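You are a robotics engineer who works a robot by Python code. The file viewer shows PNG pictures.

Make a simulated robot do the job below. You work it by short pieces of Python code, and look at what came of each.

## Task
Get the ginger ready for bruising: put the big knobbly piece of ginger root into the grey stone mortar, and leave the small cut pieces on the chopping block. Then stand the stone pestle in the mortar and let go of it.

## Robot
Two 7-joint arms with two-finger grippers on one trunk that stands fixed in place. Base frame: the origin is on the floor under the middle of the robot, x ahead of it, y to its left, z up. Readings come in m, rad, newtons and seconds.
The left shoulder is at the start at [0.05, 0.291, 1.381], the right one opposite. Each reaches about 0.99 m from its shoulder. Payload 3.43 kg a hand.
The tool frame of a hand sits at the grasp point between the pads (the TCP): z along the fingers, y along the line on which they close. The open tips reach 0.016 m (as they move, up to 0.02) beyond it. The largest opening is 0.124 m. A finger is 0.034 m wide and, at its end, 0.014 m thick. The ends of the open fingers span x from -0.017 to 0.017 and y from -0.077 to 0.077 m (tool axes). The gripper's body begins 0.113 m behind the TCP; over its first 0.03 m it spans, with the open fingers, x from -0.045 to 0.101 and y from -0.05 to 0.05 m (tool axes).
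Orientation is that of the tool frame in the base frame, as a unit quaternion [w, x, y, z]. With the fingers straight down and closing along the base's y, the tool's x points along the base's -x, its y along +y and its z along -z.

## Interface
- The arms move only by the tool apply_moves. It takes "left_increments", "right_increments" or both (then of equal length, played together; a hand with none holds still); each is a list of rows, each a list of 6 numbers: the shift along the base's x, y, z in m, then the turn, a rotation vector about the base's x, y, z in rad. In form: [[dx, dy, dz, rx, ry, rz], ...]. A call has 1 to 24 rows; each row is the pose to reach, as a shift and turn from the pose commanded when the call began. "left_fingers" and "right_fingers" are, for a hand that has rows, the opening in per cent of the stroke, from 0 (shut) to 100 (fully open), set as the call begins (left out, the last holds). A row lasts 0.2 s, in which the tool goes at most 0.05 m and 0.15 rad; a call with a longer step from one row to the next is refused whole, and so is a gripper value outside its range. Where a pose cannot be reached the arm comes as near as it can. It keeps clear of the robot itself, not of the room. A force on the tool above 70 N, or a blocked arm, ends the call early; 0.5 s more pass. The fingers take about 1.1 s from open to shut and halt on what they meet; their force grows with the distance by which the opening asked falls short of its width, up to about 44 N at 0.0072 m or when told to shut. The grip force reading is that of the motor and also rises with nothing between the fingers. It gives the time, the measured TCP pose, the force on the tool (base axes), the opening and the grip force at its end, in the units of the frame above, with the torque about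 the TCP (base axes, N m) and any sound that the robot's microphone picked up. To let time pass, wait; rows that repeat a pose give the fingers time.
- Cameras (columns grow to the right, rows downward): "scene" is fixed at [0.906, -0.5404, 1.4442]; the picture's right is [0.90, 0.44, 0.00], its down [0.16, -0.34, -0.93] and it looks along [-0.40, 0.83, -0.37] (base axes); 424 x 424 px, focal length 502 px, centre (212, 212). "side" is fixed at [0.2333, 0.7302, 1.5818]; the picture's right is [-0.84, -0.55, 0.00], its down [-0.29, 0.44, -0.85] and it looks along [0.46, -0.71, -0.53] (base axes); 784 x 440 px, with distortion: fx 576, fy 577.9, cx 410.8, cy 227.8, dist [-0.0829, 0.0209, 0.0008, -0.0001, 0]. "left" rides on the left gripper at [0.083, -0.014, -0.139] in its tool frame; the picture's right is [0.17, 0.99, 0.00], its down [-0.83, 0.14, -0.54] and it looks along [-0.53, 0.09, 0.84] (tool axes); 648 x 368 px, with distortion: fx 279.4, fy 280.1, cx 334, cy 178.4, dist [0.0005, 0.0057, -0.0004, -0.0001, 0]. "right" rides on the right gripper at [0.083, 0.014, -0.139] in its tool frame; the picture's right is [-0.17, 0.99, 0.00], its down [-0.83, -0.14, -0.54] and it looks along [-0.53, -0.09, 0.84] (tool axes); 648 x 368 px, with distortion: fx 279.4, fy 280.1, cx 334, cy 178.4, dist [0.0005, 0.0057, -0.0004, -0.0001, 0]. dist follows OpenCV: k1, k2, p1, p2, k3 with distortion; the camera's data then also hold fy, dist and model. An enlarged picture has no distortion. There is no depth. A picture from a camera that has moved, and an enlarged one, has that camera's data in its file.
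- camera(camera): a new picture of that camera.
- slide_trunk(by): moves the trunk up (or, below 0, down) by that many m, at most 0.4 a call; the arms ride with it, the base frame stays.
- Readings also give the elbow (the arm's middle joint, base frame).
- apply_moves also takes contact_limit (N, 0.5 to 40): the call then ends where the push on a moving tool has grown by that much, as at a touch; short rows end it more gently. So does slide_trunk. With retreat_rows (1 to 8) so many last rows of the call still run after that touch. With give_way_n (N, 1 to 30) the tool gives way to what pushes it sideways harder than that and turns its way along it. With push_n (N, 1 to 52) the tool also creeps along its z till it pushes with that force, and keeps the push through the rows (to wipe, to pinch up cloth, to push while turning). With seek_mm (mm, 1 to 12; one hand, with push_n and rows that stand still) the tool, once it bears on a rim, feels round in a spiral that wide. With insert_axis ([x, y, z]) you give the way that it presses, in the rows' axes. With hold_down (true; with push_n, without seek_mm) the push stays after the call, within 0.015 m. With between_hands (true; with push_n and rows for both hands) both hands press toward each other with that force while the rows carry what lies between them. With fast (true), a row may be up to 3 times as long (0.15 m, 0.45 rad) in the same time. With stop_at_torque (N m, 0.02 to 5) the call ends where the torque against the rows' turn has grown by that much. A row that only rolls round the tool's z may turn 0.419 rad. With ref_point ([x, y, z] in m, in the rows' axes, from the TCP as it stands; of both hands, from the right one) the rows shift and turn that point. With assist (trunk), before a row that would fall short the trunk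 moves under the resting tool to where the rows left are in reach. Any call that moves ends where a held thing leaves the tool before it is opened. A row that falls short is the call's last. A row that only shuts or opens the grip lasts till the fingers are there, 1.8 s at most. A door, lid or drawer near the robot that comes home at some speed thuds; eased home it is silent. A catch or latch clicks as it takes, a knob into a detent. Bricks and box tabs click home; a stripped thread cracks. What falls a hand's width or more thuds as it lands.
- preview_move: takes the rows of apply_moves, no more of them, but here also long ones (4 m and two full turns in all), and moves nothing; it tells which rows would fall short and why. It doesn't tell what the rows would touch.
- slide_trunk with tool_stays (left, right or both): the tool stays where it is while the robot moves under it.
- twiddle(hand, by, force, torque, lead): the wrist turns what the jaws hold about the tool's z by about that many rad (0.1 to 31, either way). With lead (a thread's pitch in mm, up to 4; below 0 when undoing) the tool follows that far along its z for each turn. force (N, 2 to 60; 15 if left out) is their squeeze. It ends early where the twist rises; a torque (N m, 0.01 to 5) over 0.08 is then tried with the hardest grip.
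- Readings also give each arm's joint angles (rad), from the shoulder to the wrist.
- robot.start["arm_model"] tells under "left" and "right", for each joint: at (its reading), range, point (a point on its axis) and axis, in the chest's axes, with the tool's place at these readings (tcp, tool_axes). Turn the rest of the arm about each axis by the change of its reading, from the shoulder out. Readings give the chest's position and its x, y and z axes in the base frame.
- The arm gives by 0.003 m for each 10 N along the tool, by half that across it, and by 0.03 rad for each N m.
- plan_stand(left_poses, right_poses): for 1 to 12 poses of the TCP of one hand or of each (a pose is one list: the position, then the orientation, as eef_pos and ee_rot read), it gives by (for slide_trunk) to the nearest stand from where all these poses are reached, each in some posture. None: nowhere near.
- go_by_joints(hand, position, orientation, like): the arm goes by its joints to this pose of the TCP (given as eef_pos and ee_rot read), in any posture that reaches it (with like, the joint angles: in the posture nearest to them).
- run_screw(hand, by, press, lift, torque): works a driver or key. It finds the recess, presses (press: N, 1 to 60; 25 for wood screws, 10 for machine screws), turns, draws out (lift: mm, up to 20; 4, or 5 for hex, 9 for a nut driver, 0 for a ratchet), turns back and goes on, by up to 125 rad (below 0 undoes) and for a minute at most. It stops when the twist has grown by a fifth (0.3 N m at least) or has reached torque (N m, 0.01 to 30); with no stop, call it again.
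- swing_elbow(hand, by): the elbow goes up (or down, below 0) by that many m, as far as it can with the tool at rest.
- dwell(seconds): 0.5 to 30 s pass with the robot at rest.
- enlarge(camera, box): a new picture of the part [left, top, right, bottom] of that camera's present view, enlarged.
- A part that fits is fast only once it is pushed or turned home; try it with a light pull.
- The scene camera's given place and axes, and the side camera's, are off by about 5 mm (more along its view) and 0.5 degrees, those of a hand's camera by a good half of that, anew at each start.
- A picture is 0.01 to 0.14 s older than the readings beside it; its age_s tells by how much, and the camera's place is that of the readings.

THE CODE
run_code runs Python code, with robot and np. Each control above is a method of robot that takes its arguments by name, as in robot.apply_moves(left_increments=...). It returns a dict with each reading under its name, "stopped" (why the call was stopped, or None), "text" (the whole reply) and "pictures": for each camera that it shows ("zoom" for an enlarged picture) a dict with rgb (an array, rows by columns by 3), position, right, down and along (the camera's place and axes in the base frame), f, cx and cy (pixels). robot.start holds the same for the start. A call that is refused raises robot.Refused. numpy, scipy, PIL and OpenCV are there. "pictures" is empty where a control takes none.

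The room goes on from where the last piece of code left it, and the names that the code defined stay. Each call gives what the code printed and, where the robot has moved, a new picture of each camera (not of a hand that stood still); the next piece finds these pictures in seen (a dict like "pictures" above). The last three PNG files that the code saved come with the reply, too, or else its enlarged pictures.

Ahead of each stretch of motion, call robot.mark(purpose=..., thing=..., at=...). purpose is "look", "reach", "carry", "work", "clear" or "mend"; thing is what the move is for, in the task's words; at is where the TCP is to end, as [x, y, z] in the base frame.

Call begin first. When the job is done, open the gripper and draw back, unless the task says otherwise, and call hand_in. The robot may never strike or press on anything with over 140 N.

Request:
begin()

```text
The code runs in /workdir/runs/start0.
time_s: 0.0
left_eef_pos: [0.5501, 0.3982, 1.2938]
left_ee_rot: [0.0, 0.0, 1.0, 0.0]
left_wrist_force: [0.6, -0.2, -0.1]
left_torque: [-0.03, -0.02, 0.0]
left_opening: 0.124
left_gripper_force: 0.0
left_joint angles: [-0.316, 2.56, 0.674, 1.576, -1.3, 0.73, 2.318]
left_elbow: [0.2731, 0.482, 1.6324]
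right_eef_pos: [0.4305, -0.0527, 1.3502]
right_ee_rot: [0.0, 0.0, 1.0, 0.0]
right_wrist_force: [-0.8, 0.3, -0.4]
right_torque: [-0.03, -0.01, 0.0]
right_opening: 0.1239
right_gripper_force: 0.1
right_joint angles: [2.936, 0.119, -2.042, 1.791, -0.995, 0.932, -3.011]
right_elbow: [0.2618, -0.3085, 1.7051]
trunk travel left (down, up): [-0.529, 0.062]
chest position: [0.0319, -0.0006, 1.3879]
chest axes: [[0.9463, -0.0002, -0.3233], [0.0002, 1.0, 0.0], [0.3233, -0.0001, 0.9463]]
at 0 s; pictures: scene, right, left, side
```

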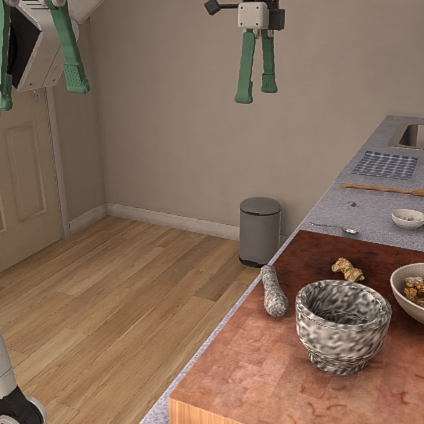

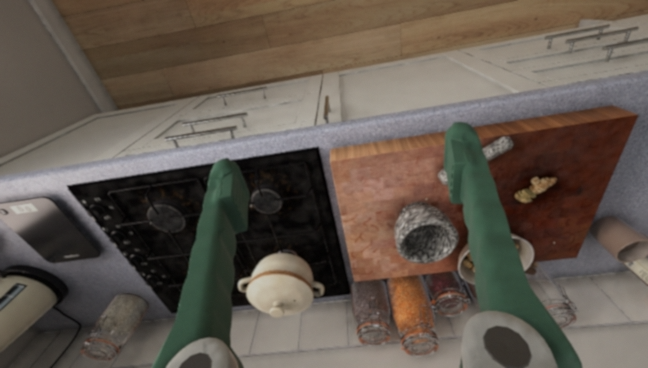

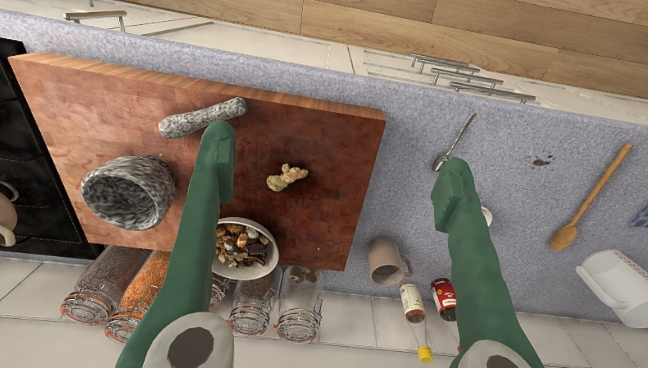

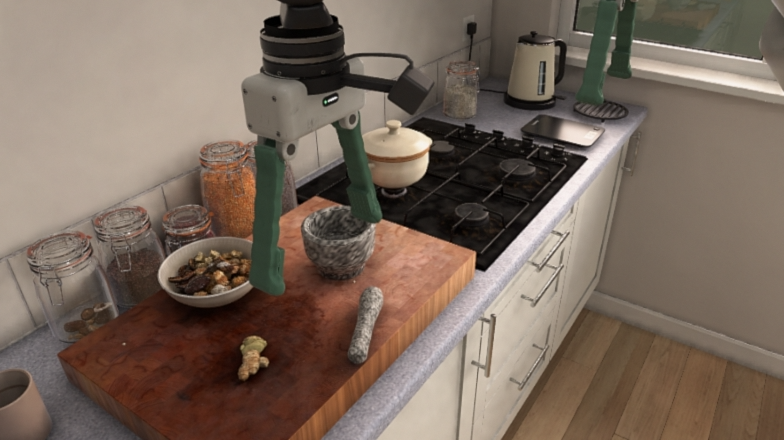

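```python
from PIL import Image
print(robot.start.keys())
for k,v in robot.start['pictures'].items():
    print(k,{a:(b if a!='rgb' else b.shape) for a,b in v.items()})
Z={}
def zoom(cam,box,name):
    r=robot.enlarge(camera=cam,box=box)
    p=r['pictures']['zoom']; Z[name]=p
    Image.fromarray(p['rgb']).save(name+'.png')
    print(name,{a:(b if a!='rgb' else b.shape) for a,b in p.items()})
    return p
zoom('side',[190,180,430,420],'s1')
zoom('scene',[244,220,424,400],'c1')
zoom('left',[60,70,330,280],'l1')
print(robot.start['arm_model'])
```

```text
dict_keys(['stopped', 'text', 'time_s', 'left_eef_pos', 'left_ee_rot', 'left_wrist_force', 'left_torque', 'left_opening', 'left_gripper_force', 'left_joint angles', 'left_elbow', 'right_eef_pos', 'right_ee_rot', 'right_wrist_force', 'right_torque', 'right_opening', 'right_gripper_force', 'right_joint angles', 'right_elbow', 'trunk travel left (down, up)', 'chest position', 'chest axes', 'pictures', 'arm_model'])
scene {'position': array([ 0.906 , -0.5404,  1.4442]), 'right': array([0.8999, 0.436 , 0.    ]), 'down': array([ 0.1628, -0.336 , -0.9277]), 'along': array([-0.4045,  0.8349, -0.3733]), 'f': 502.3, 'cx': 212.0, 'cy': 212.0, 'age_s': 0.062, 'rgb': (424, 424, 3)}
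right {'position': array([ 0.3465, -0.0389,  1.4877]), 'right': array([ 0.1657,  0.9862, -0.0012]), 'down': array([ 0.8304, -0.1388,  0.5395]), 'along': array([ 0.5319, -0.0904, -0.842 ]), 'f': 279.4, 'cx': 334.0, 'cy': 178.4, 'fy': 280.1, 'dist': array([ 0.0005,  0.0057, -0.0004, -0.0001,  0.    ]), 'model': 'radial', 'age_s': 0.026, 'rgb': (368, 648, 3)}
left {'position': array([0.4659, 0.3846, 1.4334]), 'right': array([-0.1667,  0.986 , -0.0014]), 'down': array([0.8302, 0.1411, 0.5394]), 'along': array([ 0.532 ,  0.0887, -0.8421]), 'f': 279.4, 'cx': 334.0, 'cy': 178.4, 'fy': 280.1, 'dist': array([ 0.0005,  0.0057, -0.0004, -0.0001,  0.    ]), 'model': 'radial', 'age_s': 0.056, 'rgb': (368, 648, 3)}
side {'position': array([0.2333, 0.7302, 1.5818]), 'right': array([-0.8373, -0.5468,  0.    ]), 'down': array([-0.2887,  0.4421, -0.8493]), 'along': array([ 0.4644, -0.7111, -0.528 ]), 'f': 576.0, 'cx': 410.8, 'cy': 227.8, 'fy': 577.9, 'dist': array([-0.0829,  0.0209,  0.0008, -0.0001,  0.    ]), 'model': 'radial', 'age_s': 0.045, 'rgb': (440, 784, 3)}
s1 {'position': array([0.2333, 0.7302, 1.5818]), 'right': array([-0.8373, -0.5468,  0.    ]), 'down': array([-0.2887,  0.4421, -0.8493]), 'along': array([ 0.4644, -0.7111, -0.528 ]), 'f': 1048.1, 'cx': 579.2, 'cy': 87.9, 'age_s': 0.045, 'rgb': (443, 784, 3)}
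c1 {'position': array([ 0.906 , -0.5404,  1.4442]), 'right': array([0.8999, 0.436 , 0.    ]), 'down': array([ 0.1628, -0.336 , -0.9277]), 'along': array([-0.4045,  0.8349, -0.3733]), 'f': 1183.2, 'cx': -75.4, 'cy': -18.8, 'age_s': 0.062, 'rgb': (424, 424, 3)}
l1 {'position': array([0.4659, 0.3846, 1.4334]), 'right': array([-0.1667,  0.986 , -0.0014]), 'down': array([0.8302, 0.1411, 0.5394]), 'along': array([ 0.532 ,  0.0887, -0.8421]), 'f': 496.5, 'cx': 569.5, 'cy': 191.9, 'age_s': 0.056, 'rgb': (372, 648, 3)}
{'left': {'at': [-0.31556, 2.56005, 0.67317, 1.57533, -1.3001, 0.73025, 2.3171], 'range': [[-1.15192, 2.96706], [-0.40143, 2.56563], [-2.56563, 2.56563], [0.03491, 2.51327], [-1.46608, 1.46608], [-2.00713, 2.00713], [-3.00197, 3.00197]], 'point': [[0.02, 0.216, 0.0], [0.02, 0.291, 0.0], [0.0499, 0.3544, 0.0917], [0.1471, 0.4856, 0.3083], [0.3888, 0.3593, 0.3557], [0.4425, 0.3986, 0.3108], [0.4603, 0.3986, 0.2588]], 'axis': [[0.0, -1.0, 0.0], [0.9506, 0.0, -0.3104], [-0.2594, -0.5494, -0.7943], [0.4594, 0.6533, -0.6018], [-0.2632, -0.547, -0.7947], [-0.6945, 0.6791, -0.2374], [-0.3233, 0.0002, 0.9463]], 'slides': [False, False, False, False, False, False, False], 'tcp': [0.5217, 0.3985, 0.079], 'tool_axes': [[-0.9463, 0.0003, -0.3233], [0.0004, 1.0, -0.0001], [0.3233, -0.0002, -0.9463]]}, 'right': {'at': [2.93582, 0.11833, -2.04291, 1.79123, -0.99501, 0.93183, -3.00999], 'range': [[-1.15192, 2.96706], [-0.40143, 2.56563], [-2.56563, 2.56563], [0.03491, 2.51327], [-1.46608, 1.46608], [-2.00713, 2.00713], [-3.00197, 3.00197]], 'point': [[0.02, -0.2161, 0.0], [0.02, -0.291, 0.0], [0.0434, -0.3046, 0.1122], [0.1131, -0.308, 0.3744], [0.2357, -0.0611, 0.3492], [0.3116, -0.0527, 0.3245], [0.3294, -0.0527, 0.2725]], 'axis': [[0.0, -1.0, 0.0], [0.9789, 0.0, -0.2043], [0.2029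, -0.1181, 0.9721], [-0.8609, 0.4516, 0.2346], [0.3, 0.0781, 0.9507], [-0.124, 0.9914, -0.0423], [0.3233, 0.0, -0.9463]], 'slides': [False, False, False, False, False, False, False], 'tcp': [0.3908, -0.0527, 0.0927], 'tool_axes': [[-0.9463, 0.0003, -0.3233], [0.0002, 1.0, 0.0001], [0.3233, 0.0, -0.9463]]}}
at 0 s; pictures: s1.png, c1.png, l1.png
```

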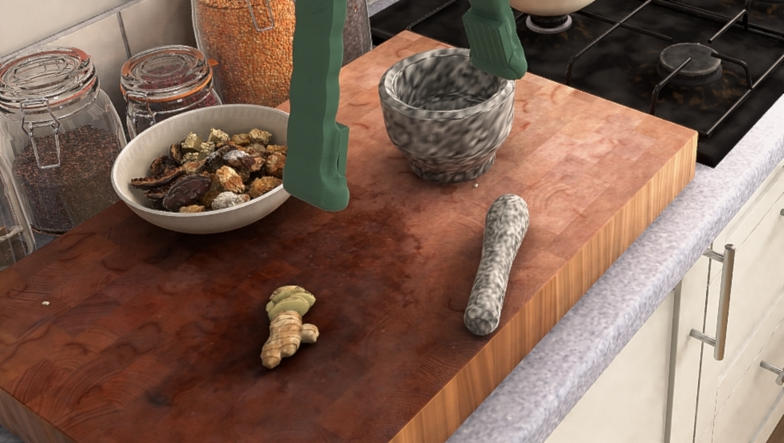

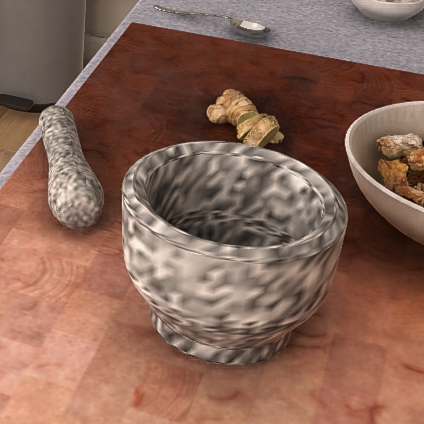

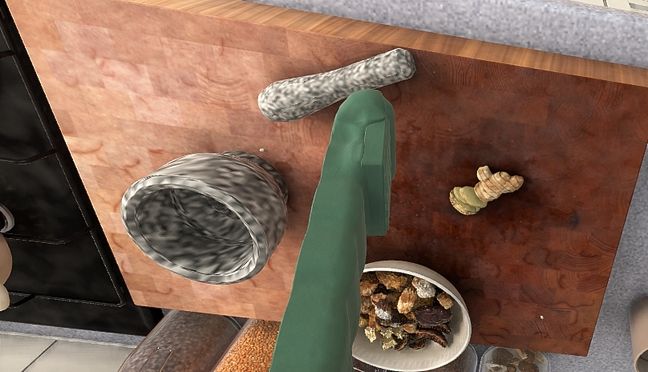

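```python
zoom('side',[213,323,293,393],'s2')
zoom('scene',[320,245,376,297],'c2')
zoom('left',[255,150,321,206],'l2')
```

```text
s2 {'position': array([0.2333, 0.7302, 1.5818]), 'right': array([-0.8373, -0.5468,  0.    ]), 'down': array([-0.2887,  0.4421, -0.8493]), 'along': array([ 0.4644, -0.7111, -0.528 ]), 'f': 3556.8, 'cx': 1378.1, 'cy': -588.9, 'age_s': 0.045, 'rgb': (443, 784, 3)}
c2 {'position': array([ 0.906 , -0.5404,  1.4442]), 'right': array([0.8999, 0.436 , 0.    ]), 'down': array([ 0.1628, -0.336 , -0.9277]), 'along': array([-0.4045,  0.8349, -0.3733]), 'f': 3803.2, 'cx': -817.7, 'cy': -234.7, 'age_s': 0.062, 'rgb': (424, 424, 3)}
l2 {'position': array([0.4659, 0.3846, 1.4334]), 'right': array([-0.1667,  0.986 , -0.0014]), 'down': array([0.8302, 0.1411, 0.5394]), 'along': array([ 0.532 ,  0.0887, -0.8421]), 'f': 1860.8, 'cx': 630.3, 'cy': 188.7, 'age_s': 0.056, 'rgb': (372, 648, 3)}
at 0 s; pictures: s2.png, c2.png, l2.png
```

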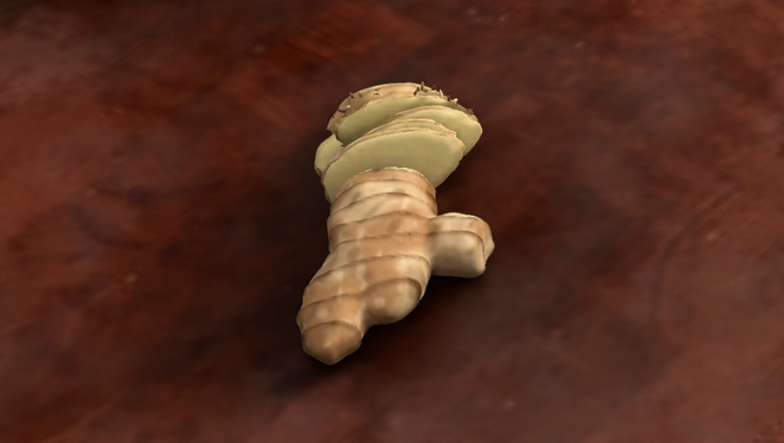

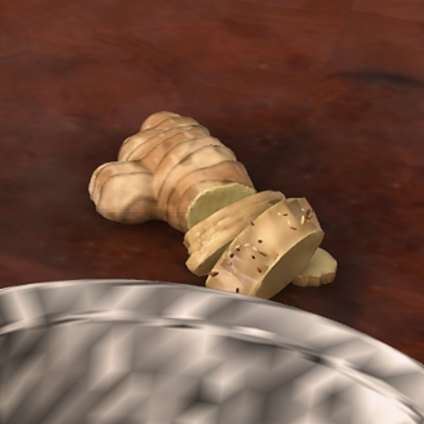

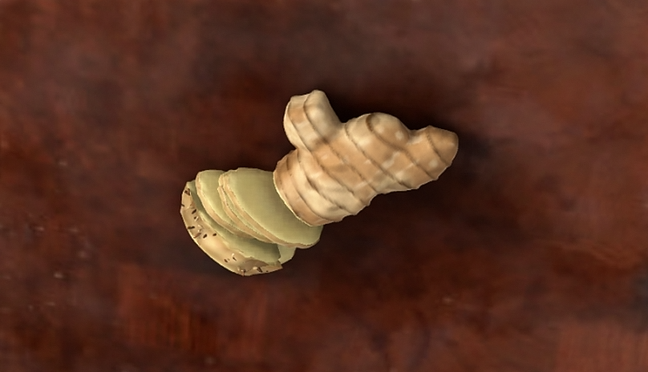

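```python
import cv2
S=robot.start['pictures']
def ray(p,u,v):
    if 'dist' in p and p.get('dist') is not None:
        K=np.array([[p['f'],0,p['cx']],[0,p.get('fy',p['f']),p['cy']],[0,0,1]])
        x,y=cv2.undistortPoints(np.array([[[u,v]]],float),K,np.array(p['dist'],float))[0,0]
    else:
        x=(u-p['cx'])/p['f'];y=(v-p['cy'])/p['f']
    d=p['along']+x*p['right']+y*p['down']
    return np.array(p['position']),d/np.linalg.norm(d)
def tri(*obs):
    A=np.zeros((3,3));b=np.zeros(3);R=[]
    for p,u,v in obs:
        o,d=ray(p,u,v);M=np.eye(3)-np.outer(d,d);A+=M;b+=M@o;R.append((o,M))
    X=np.linalg.solve(A,b)
    return X.round(4),[round(float(np.linalg.norm(M@(X-o))),4) for o,M in R]
def onz(p,u,v,z):
    o,d=ray(p,u,v);return (o+d*(z-o[2])/d[2]).round(4)
def proj(p,X):
    X=np.atleast_2d(X)-p['position']
    c=np.stack([X@p['right'],X@p['down'],X@p['along']],1)
    K=np.array([[p['f'],0,p['cx']],[0,p.get('fy',p['f']),p['cy']],[0,0,1]],float)
    return cv2.projectPoints(c,np.zeros(3),np.zeros(3),K,np.array(p.get('dist',np.zeros(5)),float))[0][:,0]
print('ginger tip',tri((Z['s2'],328,358),(Z['l2'],455,142)))
print('knob',tri((Z['s2'],485,240),(Z['l2'],305,97),(Z['c2'],95,185)))
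print('cut top',tri((Z['s2'],390,170),(Z['l2'],285,200),(Z['c2'],220,184)))
print('crumb',tri((Z['s1'],46,303),(Z['l1'],541,317)))
print('crumb2',tri((Z['s1'],476,185),(Z['l1'],261,150)))
print('corner near-right',tri((S['side'],476,251),(S['left'],8,56),(S['scene'],168,397),(S['right'],331,160)))
print('corner near-left',tri((S['left'],386,120),(S['scene'],300,230),(S['right'],637,116)))
print('corner far-left',tri((S['left'],343,270),(S['side'],58,354)))
zoom('side',[320,280,410,370],'s3')
zoom('scene',[240,255,310,325],'c3')
zoom('left',[150,85,256,150],'l3')
```

```text
ginger tip (array([0.7496, 0.38  , 0.9703]), [0.0013, 0.0013])
knob (array([0.7385, 0.3385, 0.9795]), [0.0012, 0.0014, 0.0018])
cut top (array([0.7692, 0.3374, 0.9865]), [0.0025, 0.0027, 0.0027])
crumb (array([0.9639, 0.4295, 0.9647]), [0.0002, 0.0002])
crumb2 (array([0.7677, 0.0979, 0.9593]), [0.0006, 0.0006])
corner near-right (array([ 0.6249, -0.0934,  0.9697]), [0.0016, 0.0006, 0.0002, 0.0021])
corner near-left (array([0.627 , 0.5004, 0.972 ]), [0.003, 0.0015, 0.0035])
corner far-left (array([1.0306, 0.5024, 0.9636]), [0.0009, 0.0009])
s3 {'position': array([0.2333, 0.7302, 1.5818]), 'right': array([-0.8373, -0.5468,  0.    ]), 'down': array([-0.2887,  0.4421, -0.8493]), 'along': array([ 0.4644, -0.7111, -0.528 ]), 'f': 2820.2, 'cx': 617.5, 'cy': -255.1, 'age_s': 0.045, 'rgb': (443, 784, 3)}
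c3 {'position': array([ 0.906 , -0.5404,  1.4442]), 'right': array([0.8999, 0.436 , 0.    ]), 'down': array([ 0.1628, -0.336 , -0.9277]), 'along': array([-0.4045,  0.8349, -0.3733]), 'f': 3042.6, 'cx': -169.6, 'cy': -260.5, 'age_s': 0.062, 'rgb': (424, 424, 3)}
l3 {'position': array([0.4659, 0.3846, 1.4334]), 'right': array([-0.1667,  0.986 , -0.0014]), 'down': array([0.8302, 0.1411, 0.5394]), 'along': array([ 0.532 ,  0.0887, -0.8421]), 'f': 1604.4, 'cx': 1075.0, 'cy': 534.3, 'age_s': 0.056, 'rgb': (372, 648, 3)}
at 0 s; pictures: s3.png, c3.png, l3.png
```

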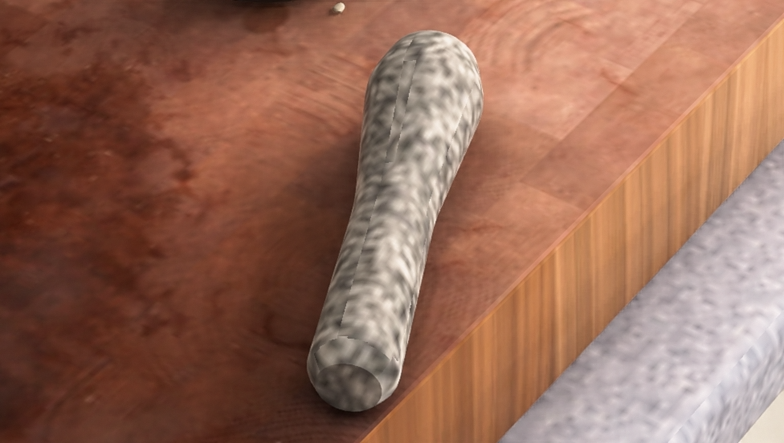

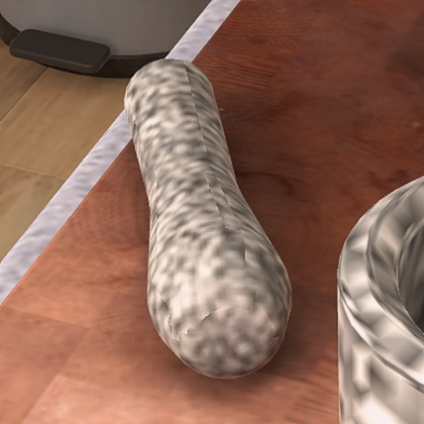

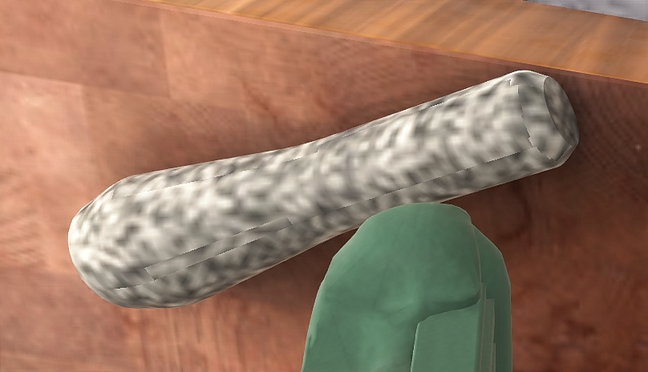

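```python
print('handle end',tri((Z['s3'],349,387),(Z['l3'],562,110)))
print('head ctr',tri((Z['s3'],424,97),(Z['l3'],148,240),(Z['c3'],220,296)))
print('handle ctr',tri((Z['s3'],356,360),(Z['l3'],525,122),(Z['c3'],170,100)))
zoom('side',[290,195,390,290],'s4')
zoom('scene',[284,266,402,384],'c4')
zoom('left',[70,145,185,240],'l4')
```

```text
handle end (array([0.6352, 0.2619, 0.9766]), [0.0005, 0.0005])
head ctr (array([0.689 , 0.1496, 0.9909]), [0.0033, 0.0031, 0.0016])
handle ctr (array([0.6361, 0.2566, 0.9863]), [0.0027, 0.0023, 0.0015])
s4 {'position': array([0.2333, 0.7302, 1.5818]), 'right': array([-0.8373, -0.5468,  0.    ]), 'down': array([-0.2887,  0.4421, -0.8493]), 'along': array([ 0.4644, -0.7111, -0.528 ]), 'f': 2685.8, 'cx': 723.3, 'cy': 153.2, 'age_s': 0.045, 'rgb': (443, 784, 3)}
c4 {'position': array([ 0.906 , -0.5404,  1.4442]), 'right': array([0.8999, 0.436 , 0.    ]), 'down': array([ 0.1628, -0.336 , -0.9277]), 'along': array([-0.4045,  0.8349, -0.3733]), 'f': 1804.9, 'cx': -258.7, 'cy': -194.0, 'age_s': 0.062, 'rgb': (424, 424, 3)}
l4 {'position': array([0.4659, 0.3846, 1.4334]), 'right': array([-0.1667,  0.986 , -0.0014]), 'down': array([0.8302, 0.1411, 0.5394]), 'along': array([ 0.532 ,  0.0887, -0.8421]), 'f': 1097.8, 'cx': 1132.4, 'cy': 130.6, 'age_s': 0.056, 'rgb': (372, 648, 3)}
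at 0 s; pictures: s4.png, c4.png, l4.png
```

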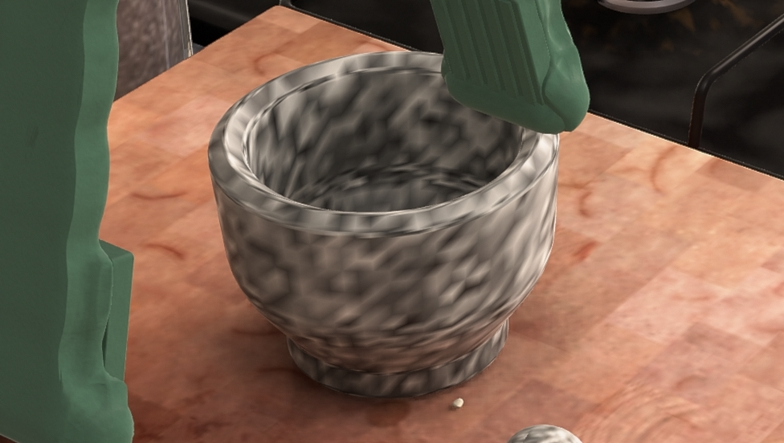

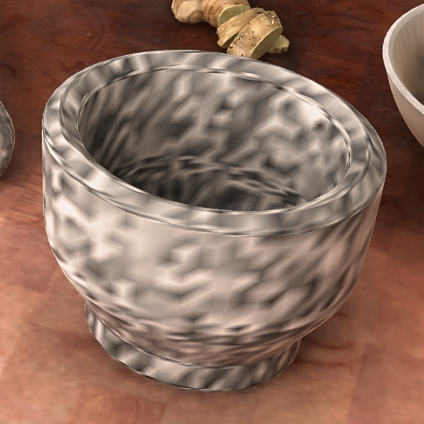

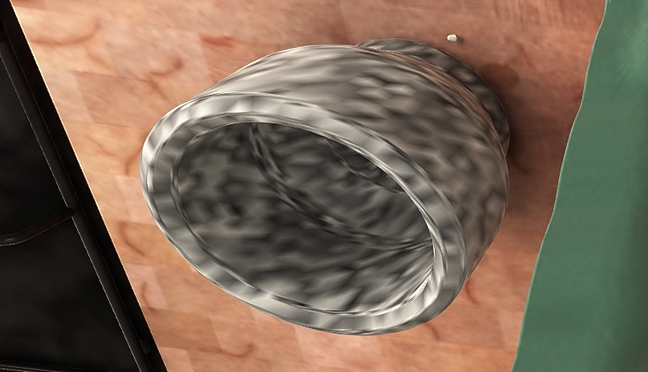

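```python
from scipy.optimize import least_squares
pts={'s4':[(208,152),(230,108),(290,72),(360,53),(420,51),(222,186),(280,224),(350,237),(430,231),(500,206),(550,165)],
'c4':[(43,122),(60,87),(120,57),(180,49),(250,58),(320,86),(375,130),(386,165),(365,205),(310,228),(250,235),(180,228),(110,204),(60,165)],
'l4':[(140,165),(160,120),(210,95),(260,93),(330,112),(400,152),(450,210),(467,265),(445,310),(380,334),(320,330),(250,306),(190,262),(152,210)]}
def res(q):
    r=[]
    for k,L in pts.items():
        for u,v in L:
            o,d=ray(Z[k],u,v);X=o+d*(q[2]-o[2])/d[2];r.append(np.hypot(*(X[:2]-q[:2]))-q[3])
    return np.array(r)
f=least_squares(res,[.8,.05,1.06,.07]);print(f.x,f.fun.round(4))
M=f.x
for k,L in pts.items():
    P=np.array([onz(Z[k],u,v,M[2]) for u,v in L])
    g=least_squares(lambda q:np.hypot(P[:,0]-q[0],P[:,1]-q[1])-q[2],[.8,.05,.07]);print(k,g.x)
def circ(c,r,n=60):
    t=np.linspace(0,2*np.pi,n);return np.stack([c[0]+r*np.cos(t),c[1]+r*np.sin(t),c[2]+0*t],1)
for k in pts:
    im=Z[k]['rgb'].copy()
    for c,r,col in [(M[:3],M[3],(255,0,0)),(M[:3],M[3]-.016,(0,255,0)),((M[0],M[1],.966),.048,(0,0,255)),((M[0],M[1],1.015),.05,(255,255,0)),((M[0],M[1],.99),.025,(0,255,255))]:
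        cv2.polylines(im,[proj(Z[k],circ(c,r)).round().astype(np.int32)],False,col,1)
    Image.fromarray(im).save('o'+k+'.png')
```

```text
[0.80533671 0.08656295 1.06030296 0.0652351 ] [-0.0015 -0.0027 -0.0035 -0.002  -0.0017 -0.0009  0.0017  0.0033  0.0037
  0.0026  0.0019 -0.0015 -0.0017 -0.      0.0029  0.0033  0.0015  0.0018
  0.0011  0.001   0.0001  0.0005  0.001   0.0009 -0.0006  0.0008 -0.0002
 -0.0009 -0.0017 -0.0033 -0.0038 -0.0041 -0.0022 -0.0011 -0.      0.001
  0.0023  0.0014  0.0006]
s4 [0.80241967 0.08758381 0.06534465]
c4 [0.80634469 0.08751108 0.06598381]
l4 [0.8069044  0.0843826  0.06438492]
at 0 s; pictures: os4.png, oc4.png, ol4.png
```

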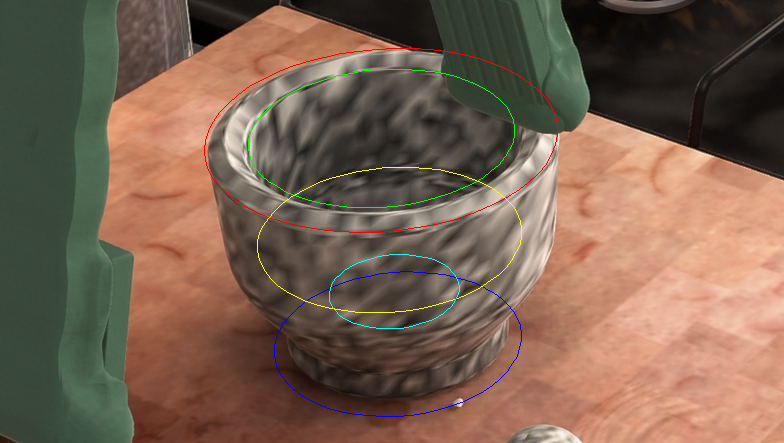

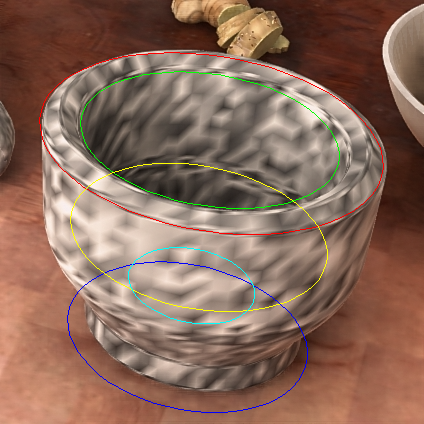

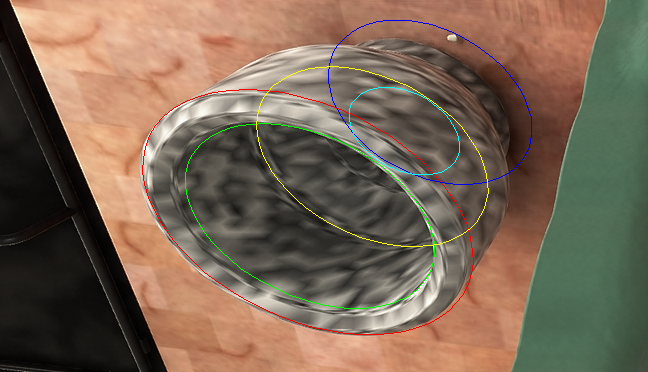

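```python
from scipy.spatial.transform import Rotation as Rot
def topview(p,c,z,half=0.05,n=500):
    xs=np.linspace(c[0]+half,c[0]-half,n);ys=np.linspace(c[1]+half,c[1]-half,n)
    X,Y=np.meshgrid(xs,ys,indexing='ij')
    uv=proj(p,np.stack([X.ravel(),Y.ravel(),np.full(X.size,z)],1)).reshape(n,n,2).astype(np.float32)
    im=cv2.remap(p['rgb'],uv[...,0],uv[...,1],cv2.INTER_LINEAR)
    for g in np.arange(np.ceil((c[0]-half)*100),(c[0]+half)*100):
        r=int((c[0]+half-g/100)/(2*half)*n);cv2.line(im,(0,r),(n,r),(90,160,255),1);cv2.putText(im,'%.2f'%(g/100),(0,r),0,.4,(255,255,255))
    for g in np.arange(np.ceil((c[1]-half)*100),(c[1]+half)*100):
        r=int((c[1]+half-g/100)/(2*half)*n);cv2.line(im,(r,0),(r,n),(90,160,255),1);cv2.putText(im,'%.2f'%(g/100),(r,12),0,.4,(255,255,255))
    return im
Image.fromarray(np.hstack([topview(Z['l2'],(.76,.345),.978),topview(Z['s2'],(.76,.345),.978)])).save('t.png')
R0=Rot.from_quat([0,1,0,0])
def q(R):
    x=R.as_quat();return [x[3],x[0],x[1],x[2]]
def Rq(w): return Rot.from_quat([w[1],w[2],w[3],w[0]])
def ori(yaw,tilt=0):
    # tilt>0: fingers point toward the tool's -x side (camera side goes lower)
    return Rot.from_euler('z',yaw,degrees=True)*R0*Rot.from_euler('y',-tilt,degrees=True)
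print(ori(-64,35).as_matrix().round(2))
tests={'ginger':([.758,.36,.988],ori(-64)),'g in mortar':([.805,.087,1.02],ori(-64)),'g in mortar0':([.805,.087,1.02],ori(-20)),'g over':([.805,.087,1.11],ori(-64)),'pestle':([.645,.24,.992],ori(-64,35)),
'p place':([.78,.135,1.095],ori(-64,-25)),'p over':([.79,.12,1.19],ori(-64,-25)),'p place yaw-120':([.83,.135,1.095],ori(-120,-25))}
for k,(p,R) in tests.items():
    print(k,robot.plan_stand(left_poses=[list(p)+q(R)])['text'])
print(robot.plan_stand(left_poses=[list(p)+q(R) for p,R in list(tests.values())[:-1]])['text'])
zoom('scene',[215,20,300,110],'c5')
zoom('side',[230,100,400,300],'s5')
```

```text
[[-0.36  0.9   0.25]
 [ 0.74  0.44 -0.52]
 [-0.57  0.   -0.82]]
ginger by: -0.2
g in mortar by: None
g in mortar0 by: None
g over by: None
pestle by: 0.0
p place by: None
p over by: None
p place yaw-120 by: None
by: None
c5 {'position': array([ 0.906 , -0.5404,  1.4442]), 'right': array([0.8999, 0.436 , 0.    ]), 'down': array([ 0.1628, -0.336 , -0.9277]), 'along': array([-0.4045,  0.8349, -0.3733]), 'f': 2366.5, 'cx': -2.4, 'cy': 904.5, 'age_s': 0.062, 'rgb': (424, 424, 3)}
s5 {'position': array([0.2333, 0.7302, 1.5818]), 'right': array([-0.8373, -0.5468,  0.    ]), 'down': array([-0.2887,  0.4421, -0.8493]), 'along': array([ 0.4644, -0.7111, -0.528 ]), 'f': 1266.5, 'cx': 605.1, 'cy': 283.6, 'age_s': 0.045, 'rgb': (443, 784, 3)}
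at 0 s; pictures: scene, side, t.png, c5.png, s5.png
```

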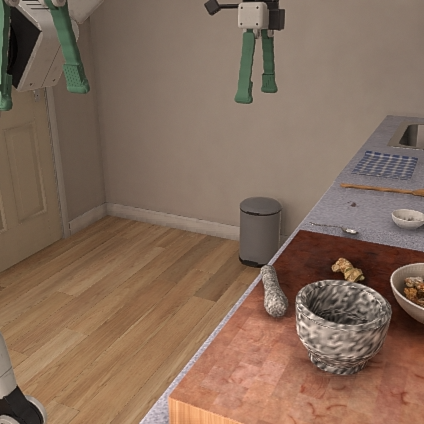

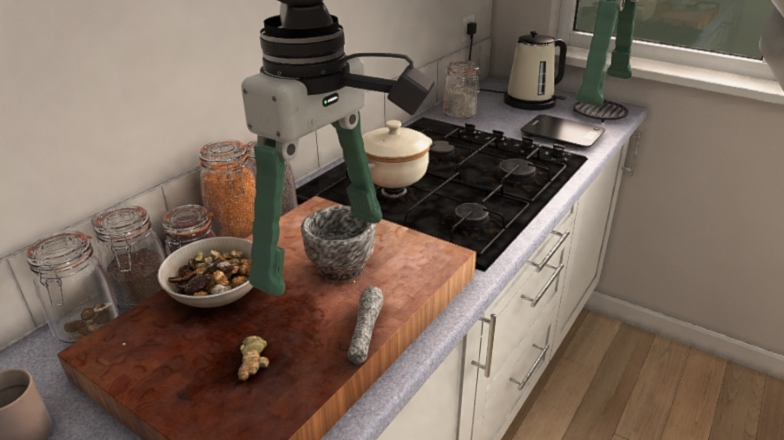

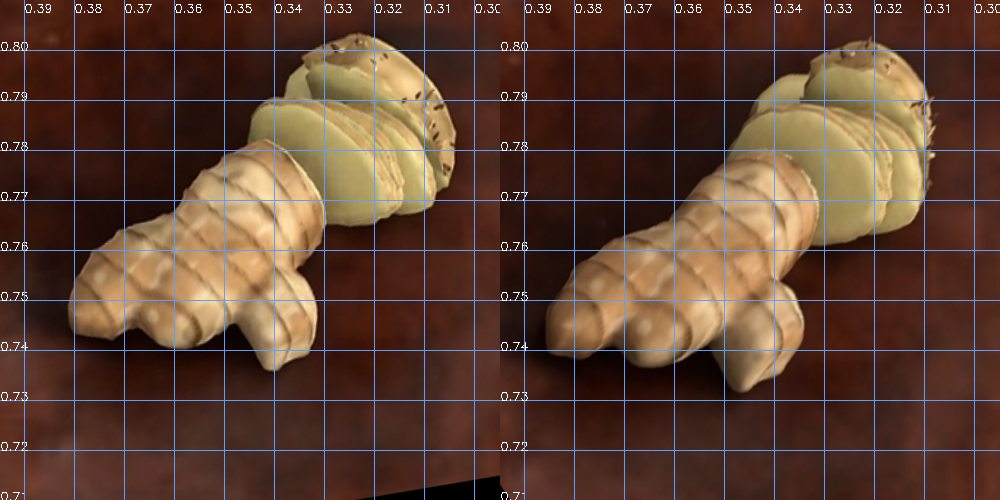

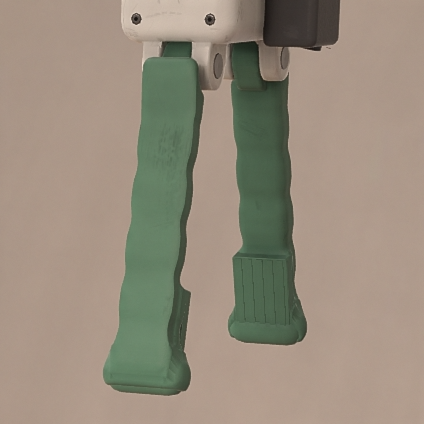

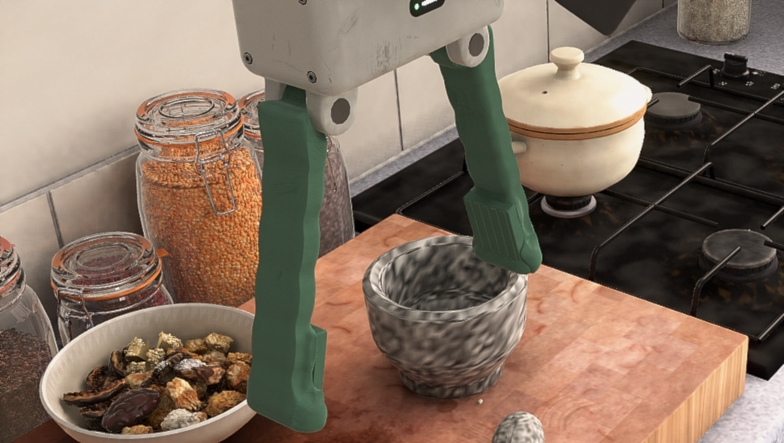

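```python
import time
t0=time.time()
def lean(R,az,ang):
    # lean so that the fingers point toward azimuth az
    a=np.radians(az);ax=np.array([np.sin(a),-np.cos(a),0])
    return Rot.from_rotvec(ax*np.radians(ang))*R
def ps(p,R,h='left'):
    return robot.plan_stand(**{h+'_poses':[list(p)+q(R)]})['by']
for ang in (10,15,20,25,30,40):
    R=lean(ori(-50),-16,ang)
    print(ang,R.apply([0,0,1]).round(2),[ps([.805,.087,z],R) for z in (1.02,1.11)])
for x in (.70,.72,.74,.76,.77,.78,.79):
    print(x,ps([x,.36,.988],ori(-60)))
print(time.time()-t0)
```

```text
10 [ 0.17 -0.05 -0.98] [-0.2, None]
15 [ 0.25 -0.07 -0.97] [-0.2, -0.1]
20 [ 0.33 -0.09 -0.94] [-0.2, -0.1]
25 [ 0.41 -0.12 -0.91] [-0.2, -0.1]
30 [ 0.48 -0.14 -0.87] [-0.2, -0.1]
40 [ 0.62 -0.18 -0.77] [-0.1, -0.1]
0.7 -0.2
0.72 -0.2
0.74 -0.2
0.76 -0.2
0.77 -0.1
0.78 -0.1
0.79 -0.2
2.164677381515503
at 0 s; pictures: scene, side
```

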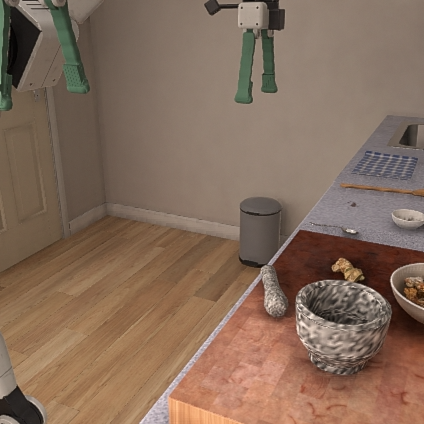

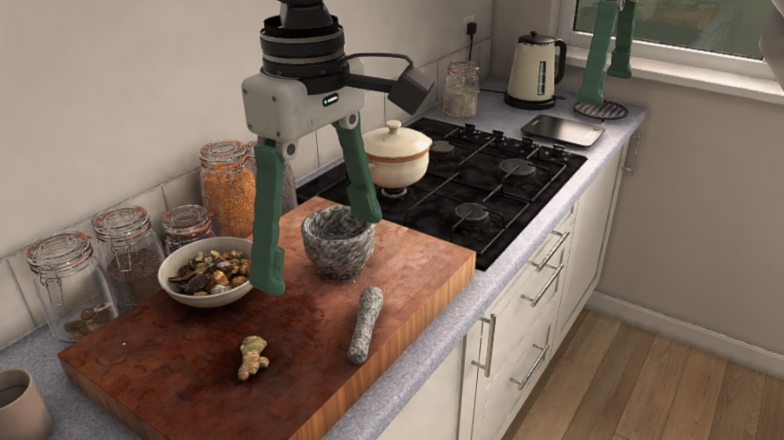

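```python
AM=robot.start['arm_model']
def chestof(r): return np.array(r['chest position']),np.array(r['chest axes']).T
def fk(j,ch,h='left',full=False):
    m=AM[h];R=np.eye(3);t=np.zeros(3);P=[];A=[]
    for i in range(7):
        a=np.array(m['axis'][i]);a=a/np.linalg.norm(a);p=np.array(m['point'][i])
        P.append(ch[0]+ch[1]@(R@p+t));A.append(ch[1]@R@a)
        Ri=cv2.Rodrigues(a*(j[i]-m['at'][i]))[0]
        t=R@(p-Ri@p)+t;R=R@Ri
    pos=ch[0]+ch[1]@(R@np.array(m['tcp'])+t);Rm=ch[1]@R@np.array(m['tool_axes']).T
    return (pos,Rm,np.array(P),np.array(A)) if full else (pos,Rm)
ch0=chestof(robot.start);j0=np.array(robot.start['left_joint angles'])
print(fk(j0,ch0,full=True))
def ik(p,R,j,ch,h='left',w=0.002,mg=0.03):
    rg=np.array(AM[h]['range']);lo,hi=rg[:,0]+mg,rg[:,1]-mg
    jj=np.clip(j,lo+1e-4,hi-1e-4);Rm=R.as_matrix()
    def f(x):
        a,b=fk(x,ch,h);return np.r_[a-p,0.3*Rot.from_matrix(b@Rm.T).as_rotvec(),w*(x-jj)]
    def J(x):
        a,b,P,A=fk(x,ch,h,True);return np.vstack([np.cross(A,a-P).T,0.3*A.T,w*np.eye(7)])
    s=least_squares(f,jj,jac=J,bounds=(lo,hi),max_nfev=60)
    return s.x,np.linalg.norm(s.fun[:3]),np.linalg.norm(s.fun[3:6])/.3
from scipy.spatial.transform import Slerp
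def follow(ws,j,ch,n=8,h='left',pr=True):
    p,Rm=fk(j,ch,h);R=Rot.from_matrix(Rm);W=0
    for p2,R2 in ws:
        p2=np.array(p2);worst=0
        for s in np.linspace(0,1,n+1)[1:]:
            j,e,a=ik(p+(p2-p)*s,Rot.from_rotvec((R2*R.inv()).as_rotvec()*s)*R,j,ch,h);worst=max(worst,e+.3*a)
        if pr: print(p2.round(3),j.round(2),round(e,4),round(a,3),'worst',round(worst,4),'elbow',fk(j,ch,h,True)[2][3].round(2))
        p,R=p2,R2;W=max(W,worst)
    return j,W
for dz in (-.1,-.15,-.2):
    ch=(ch0[0]+[0,0,dz],ch0[1]);print(dz)
    follow([([.74,.38,1.06],ori(-50,10)),([.757,.36,.988],ori(-50,10)),([.757,.34,1.1],ori(-50,10)),([.785,.09,1.1],lean(ori(-30),-16,22)),([.805,.087,1.02],lean(ori(-30),-16,22)),([.785,.09,1.1],lean(ori(-30),-16,22)),([.63,.27,1.05],ori(-64,35)),([.645,.24,.992],ori(-64,35))],j0,ch)
```

```text
(array([0.55113371, 0.39743222, 1.29381436]), array([[-1.00000640e+00,  7.18019953e-04, -1.97353605e-04],
       [ 6.93490385e-04,  9.99999773e-01, -3.33021860e-04],
       [ 1.97169675e-04, -3.87087749e-04, -1.00000651e+00]]), array([[0.0508692 , 0.215396  , 1.381434  ],
       [0.0508842 , 0.290396  , 1.381434  ],
       [0.10886988, 0.35378567, 1.45851501],
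       [0.27096924, 0.48493892, 1.63200147],
       [0.51484792, 0.35833076, 1.59864905],
       [0.55117604, 0.39756484, 1.53877204],
       [0.55119775, 0.39755748, 1.48380969]]), array([[-2.00000000e-04, -1.00000000e+00,  0.00000000e+00],
       [ 7.98940502e-01, -1.59011756e-04, -6.01415542e-01],
       [-5.02644195e-01, -5.49299096e-01, -6.67525306e-01],
       [ 2.40651110e-01,  6.52810040e-01, -7.18297443e-01],
       [-5.06924843e-01, -5.46547391e-01, -6.66546317e-01],
       [-7.33141657e-01,  6.80094418e-01, -8.61276131e-05],
       [ 1.97352952e-04,  3.33020758e-04,  1.00000320e+00]]))
-0.1
[0.74 0.38 1.06] [-1.04  2.54  1.43  0.97 -1.4   0.23  1.09] 0.0241 0.087 worst 0.0501 elbow [0.38 0.48 1.35]
[0.757 0.36  0.988] [-1.12  2.54  1.36  1.02 -1.23  0.22  1.17] 0.0319 0.111 worst 0.0651 elbow [0.38 0.48 1.31]
[0.757 0.34  1.1  ] [-0.99  2.54  1.46  1.06 -1.4   0.22  1.19] 0.0391 0.14 worst 0.0811 elbow [0.38 0.48 1.36]
[0.785 0.09  1.1  ] [-1.1   2.54  1.57  1.56 -1.04 -0.14  1.95] 0.0967 0.302 worst 0.1874 elbow [0.38 0.48 1.33]
[0.805 0.087 1.02 ] [-1.12  2.54  1.4   1.55 -0.86 -0.14  1.94] 0.1115 0.304 worst 0.2027 elbow [0.38 0.48 1.32]
[0.785 0.09  1.1  ] [-1.1   2.54  1.57  1.56 -1.04 -0.14  1.95] 0.0967 0.302 worst 0.1999 elbow [0.38 0.48 1.33]
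[0.63 0.27 1.05] [-1.12  2.21  1.5   1.66 -1.01  0.28  1.28] 0.0 0.0 worst 0.1432 elbow [0.3  0.58 1.31]
[0.645 0.24  0.992] [-1.12  2.3   1.3   1.62 -0.8   0.26  1.32] 0.0 0.0 worst 0.0 elbow [0.33 0.56 1.31]
-0.15
[0.74 0.38 1.06] [-0.94  2.54  1.38  0.98 -1.44  0.28  1.11] 0.0279 0.103 worst 0.0587 elbow [0.37 0.48 1.32]
[0.757 0.36  0.988] [-1.08  2.54  1.45  1.01 -1.34  0.19  1.14] 0.0327 0.116 worst 0.0676 elbow [0.38 0.48 1.28]
[0.757 0.34  1.1  ] [-0.91  2.54  1.44  1.06 -1.44  0.26  1.2 ] 0.0439 0.159 worst 0.0917 elbow [0.37 0.48 1.34]
[0.785 0.09  1.1  ] [-1.02  2.54  1.56  1.56 -1.08 -0.08  1.99] 0.0989 0.314 worst 0.1931 elbow [0.38 0.48 1.31]
[0.805 0.087 1.02 ] [-1.12  2.54  1.51  1.54 -0.96 -0.14  1.92] 0.1067 0.315 worst 0.2012 elbow [0.38 0.48 1.27]
[0.785 0.09  1.1  ] [-1.02  2.54  1.56  1.56 -1.08 -0.08  1.99] 0.0989 0.314 worst 0.1996 elbow [0.38 0.48 1.31]
[0.63 0.27 1.05] [-1.04  2.22  1.53  1.65 -1.09  0.33  1.31] 0.0 0.0 worst 0.1489 elbow [0.3  0.58 1.28]
[0.645 0.24  0.992] [-1.12  2.29  1.47  1.62 -0.96  0.27  1.32] 0.0 0.0 worst 0.0 elbow [0.33 0.56 1.26]
-0.2
[0.74 0.38 1.06] [-0.83  2.54  1.3   1.01 -1.44  0.36  1.13] 0.0333 0.126 worst 0.0712 elbow [0.36 0.48 1.31]
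[0.757 0.36  0.988] [-1.    2.54  1.44  1.01 -1.4   0.22  1.14] 0.0357 0.128 worst 0.0741 elbow [0.38 0.48 1.26]
[0.757 0.34  1.1  ] [-0.81  2.54  1.37  1.07 -1.44  0.33  1.22] 0.0499 0.186 worst 0.1058 elbow [0.36 0.48 1.32]
[0.785 0.09  1.1  ] [-0.93  2.54  1.55  1.55 -1.1  -0.02  2.01] 0.1023 0.33 worst 0.2012 elbow [0.37 0.48 1.28]
[0.805 0.087 1.02 ] [-1.08  2.54  1.57  1.53 -1.03 -0.12  1.93] 0.1064 0.328 worst 0.2049 elbow [0.38 0.48 1.23]
[0.785 0.09  1.1  ] [-0.93  2.54  1.55  1.55 -1.1  -0.02  2.01] 0.1023 0.33 worst 0.2041 elbow [0.37 0.48 1.28]
[0.63 0.27 1.05] [-0.93  2.24  1.52  1.62 -1.15  0.4   1.33] 0.0 0.0 worst 0.1572 elbow [0.3  0.57 1.26]
[0.645 0.24  0.992] [-1.04  2.29  1.5   1.61 -1.04  0.32  1.35] 0.0 0.0 worst 0.0 elbow [0.32 0.56 1.23]
at 0 s; pictures: none, as the robot has not moved
```

```python
rng=np.random.default_rng(0)
rg=np.array(AM['left']['range'])
def sols(p,R,ch,n=30,h='left'):
    out=[]
    for _ in range(n):
        j=rng.uniform(rg[:,0],rg[:,1])
        j,e,a=ik(np.array(p),R,j,ch,h,w=1e-4)
        out.append((e+.3*a,j))
    out.sort(key=lambda x:x[0]);return out
ch=(ch0[0]+[0,0,-.15],ch0[1])
for nm,p,R in [('ginger',[.757,.36,.988],ori(-50,0)),('in',[.805,.087,1.02],lean(ori(-50),-16,20)),('in10',[.805,.087,1.02],lean(ori(-50),-16,10)),('over15',[.805,.087,1.11],lean(ori(-50),-16,15)),('pestle',[.645,.24,.992],ori(-64,35))]:
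    print(nm)
    for e,j in sols(p,R,ch)[:8]: print('  ',round(e,4),j.round(2),fk(j,ch,full=True)[2][3].round(2))
# max reach per height according to the robot
for z in (1.15,1.05,.95,.85,.75):
    lo,hi=.6,1.1;b=None
    for _ in range(7):
        m=(lo+hi)/2;r=ps([m,.25,z],ori(-30))
        if r is None: hi=m
        else: lo=m;b=r
    print(z,round(lo,3),b)
```

```text
ginger
   0.0 [ 1.87  0.01 -0.05  0.07  0.98 -1.63 -1.85] [0.44 0.29 1.25]
   0.0 [ 1.87  0.19  0.06  0.07 -0.97 -1.63 -0.09] [0.43 0.36 1.25]
   0.0 [ 1.77  0.17  0.21  0.25 -0.99 -1.79 -0.09] [0.43 0.36 1.21]
   0.0 [ 1.53  0.1  -0.02  0.77  0.15 -1.98 -1.09] [0.42 0.33 1.12]
   0.0257 [ 2.1   0.1   2.54  0.36  1.29  0.97 -2.97] [0.43 0.35 1.28]
   0.0257 [ 2.1   0.1   2.54  0.36  1.29  0.97 -2.97] [0.43 0.35 1.28]
   0.0263 [ 2.13  0.13 -2.54  0.46 -1.25  0.92  1.1 ] [0.43 0.32 1.29]
   0.0263 [ 2.13  0.13 -2.54  0.46 -1.25  0.92  1.1 ] [0.43 0.32 1.29]
in
   0.0 [ 1.5  -0.25 -0.15  0.86  0.26 -1.7  -0.83] [0.41 0.19 1.12]
   0.0 [ 1.96 -0.37  0.57  0.08  1.16 -0.96 -1.77] [0.41 0.17 1.28]
   0.0 [ 2.13 -0.17 -2.21  0.43 -1.1   0.58  1.49] [0.42 0.2  1.3 ]
   0.0 [ 2.11 -0.2  -2.19  0.34 -1.15  0.57  1.43] [0.42 0.19 1.29]
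   0.0 [ 2.13 -0.18 -2.21  0.42 -1.11  0.57  1.49] [0.42 0.2  1.3 ]
   0.0 [ 2.13 -0.18 -2.21  0.42 -1.11  0.57  1.49] [0.42 0.2  1.3 ]
   0.0 [ 2.13 -0.17 -2.22  0.44 -1.1   0.58  1.5 ] [0.42 0.2  1.3 ]
   0.0 [ 2.14 -0.17 -2.22  0.44 -1.1   0.58  1.5 ] [0.42 0.2  1.3 ]
in10
   0.0 [ 1.77 -0.25 -0.02  0.35 -0.14 -1.62 -0.49] [0.42 0.2  1.21]
   0.0 [ 1.76 -0.25 -0.02  0.36 -0.09 -1.62 -0.53] [0.42 0.19 1.21]
   0.0 [ 1.78 -0.24 -0.01  0.33 -0.2  -1.61 -0.44] [0.43 0.2  1.22]
   0.0 [ 1.82 -0.23 -0.01  0.24 -0.3  -1.56 -0.35] [0.43 0.2  1.23]
   0.0 [ 1.84 -0.23 -0.01  0.2  -0.31 -1.54 -0.33] [0.43 0.2  1.24]
   0.0 [ 1.84 -0.3  -0.01  0.21  0.31 -1.55 -0.89] [0.42 0.18 1.24]
   0.0 [ 1.76 -0.27 -0.04  0.36  0.08 -1.63 -0.68] [0.42 0.19 1.21]
   0.0371 [ 2.15 -0.23 -2.54  0.42 -0.97  0.92  1.66] [0.42 0.18 1.3 ]
over15
   0.0 [ 2.03 -0.19 -0.    0.07 -0.65 -1.49 -0.02] [0.42 0.22 1.31]
   0.0 [ 1.77 -0.27 -0.05  0.58  0.09 -1.77 -0.69] [0.42 0.19 1.22]
   0.0 [ 1.77 -0.26 -0.01  0.58 -0.09 -1.77 -0.53] [0.42 0.19 1.22]
   0.0 [ 1.78 -0.25  0.02  0.57 -0.19 -1.77 -0.45] [0.42 0.19 1.22]
   0.0 [ 1.78 -0.25  0.02  0.57 -0.21 -1.77 -0.44] [0.42 0.2  1.22]
   0.0 [ 1.83 -0.29 -0.1   0.47  0.47 -1.73 -1.02] [0.42 0.18 1.24]
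   0.0 [ 1.78 -0.25  0.02  0.57 -0.22 -1.77 -0.42] [0.43 0.2  1.22]
   0.0 [ 1.84 -0.3  -0.1   0.45  0.5  -1.72 -1.05] [0.42 0.17 1.24]
pestle
   0.0 [ 1.74  0.82 -1.21  1.57 -1.25  0.12  1.2 ] [0.33 0.55 1.2 ]
   0.0 [ 2.34 -0.26  2.26  1.53  1.44 -0.01  2.45] [0.4  0.22 1.37]
   0.0 [ 1.58  0.75 -0.91  1.53 -1.44 -0.01  1.13] [0.34 0.53 1.16]
   0.0 [ 2.47 -0.13  2.54  1.58  1.18  0.16  2.35] [0.39 0.26 1.42]
   0.0 [ 2.47 -0.13  2.54  1.58  1.18  0.16  2.35] [0.39 0.26 1.42]
   0.0 [ 2.47 -0.13  2.54  1.58  1.18  0.16  2.35] [0.39 0.26 1.42]
   0.0 [ 1.68  0.8  -1.11  1.55 -1.31  0.08  1.17] [0.34 0.55 1.18]
   0.0 [ 1.58  0.75 -0.91  1.53 -1.44 -0.01  1.13] [0.34 0.53 1.16]
1.15 0.733 -0.1
1.05 0.76 -0.1
0.95 0.78 -0.1
0.85 0.799 -0.4
0.75 0.827 -0.5
at 0 s; pictures: scene, side
```

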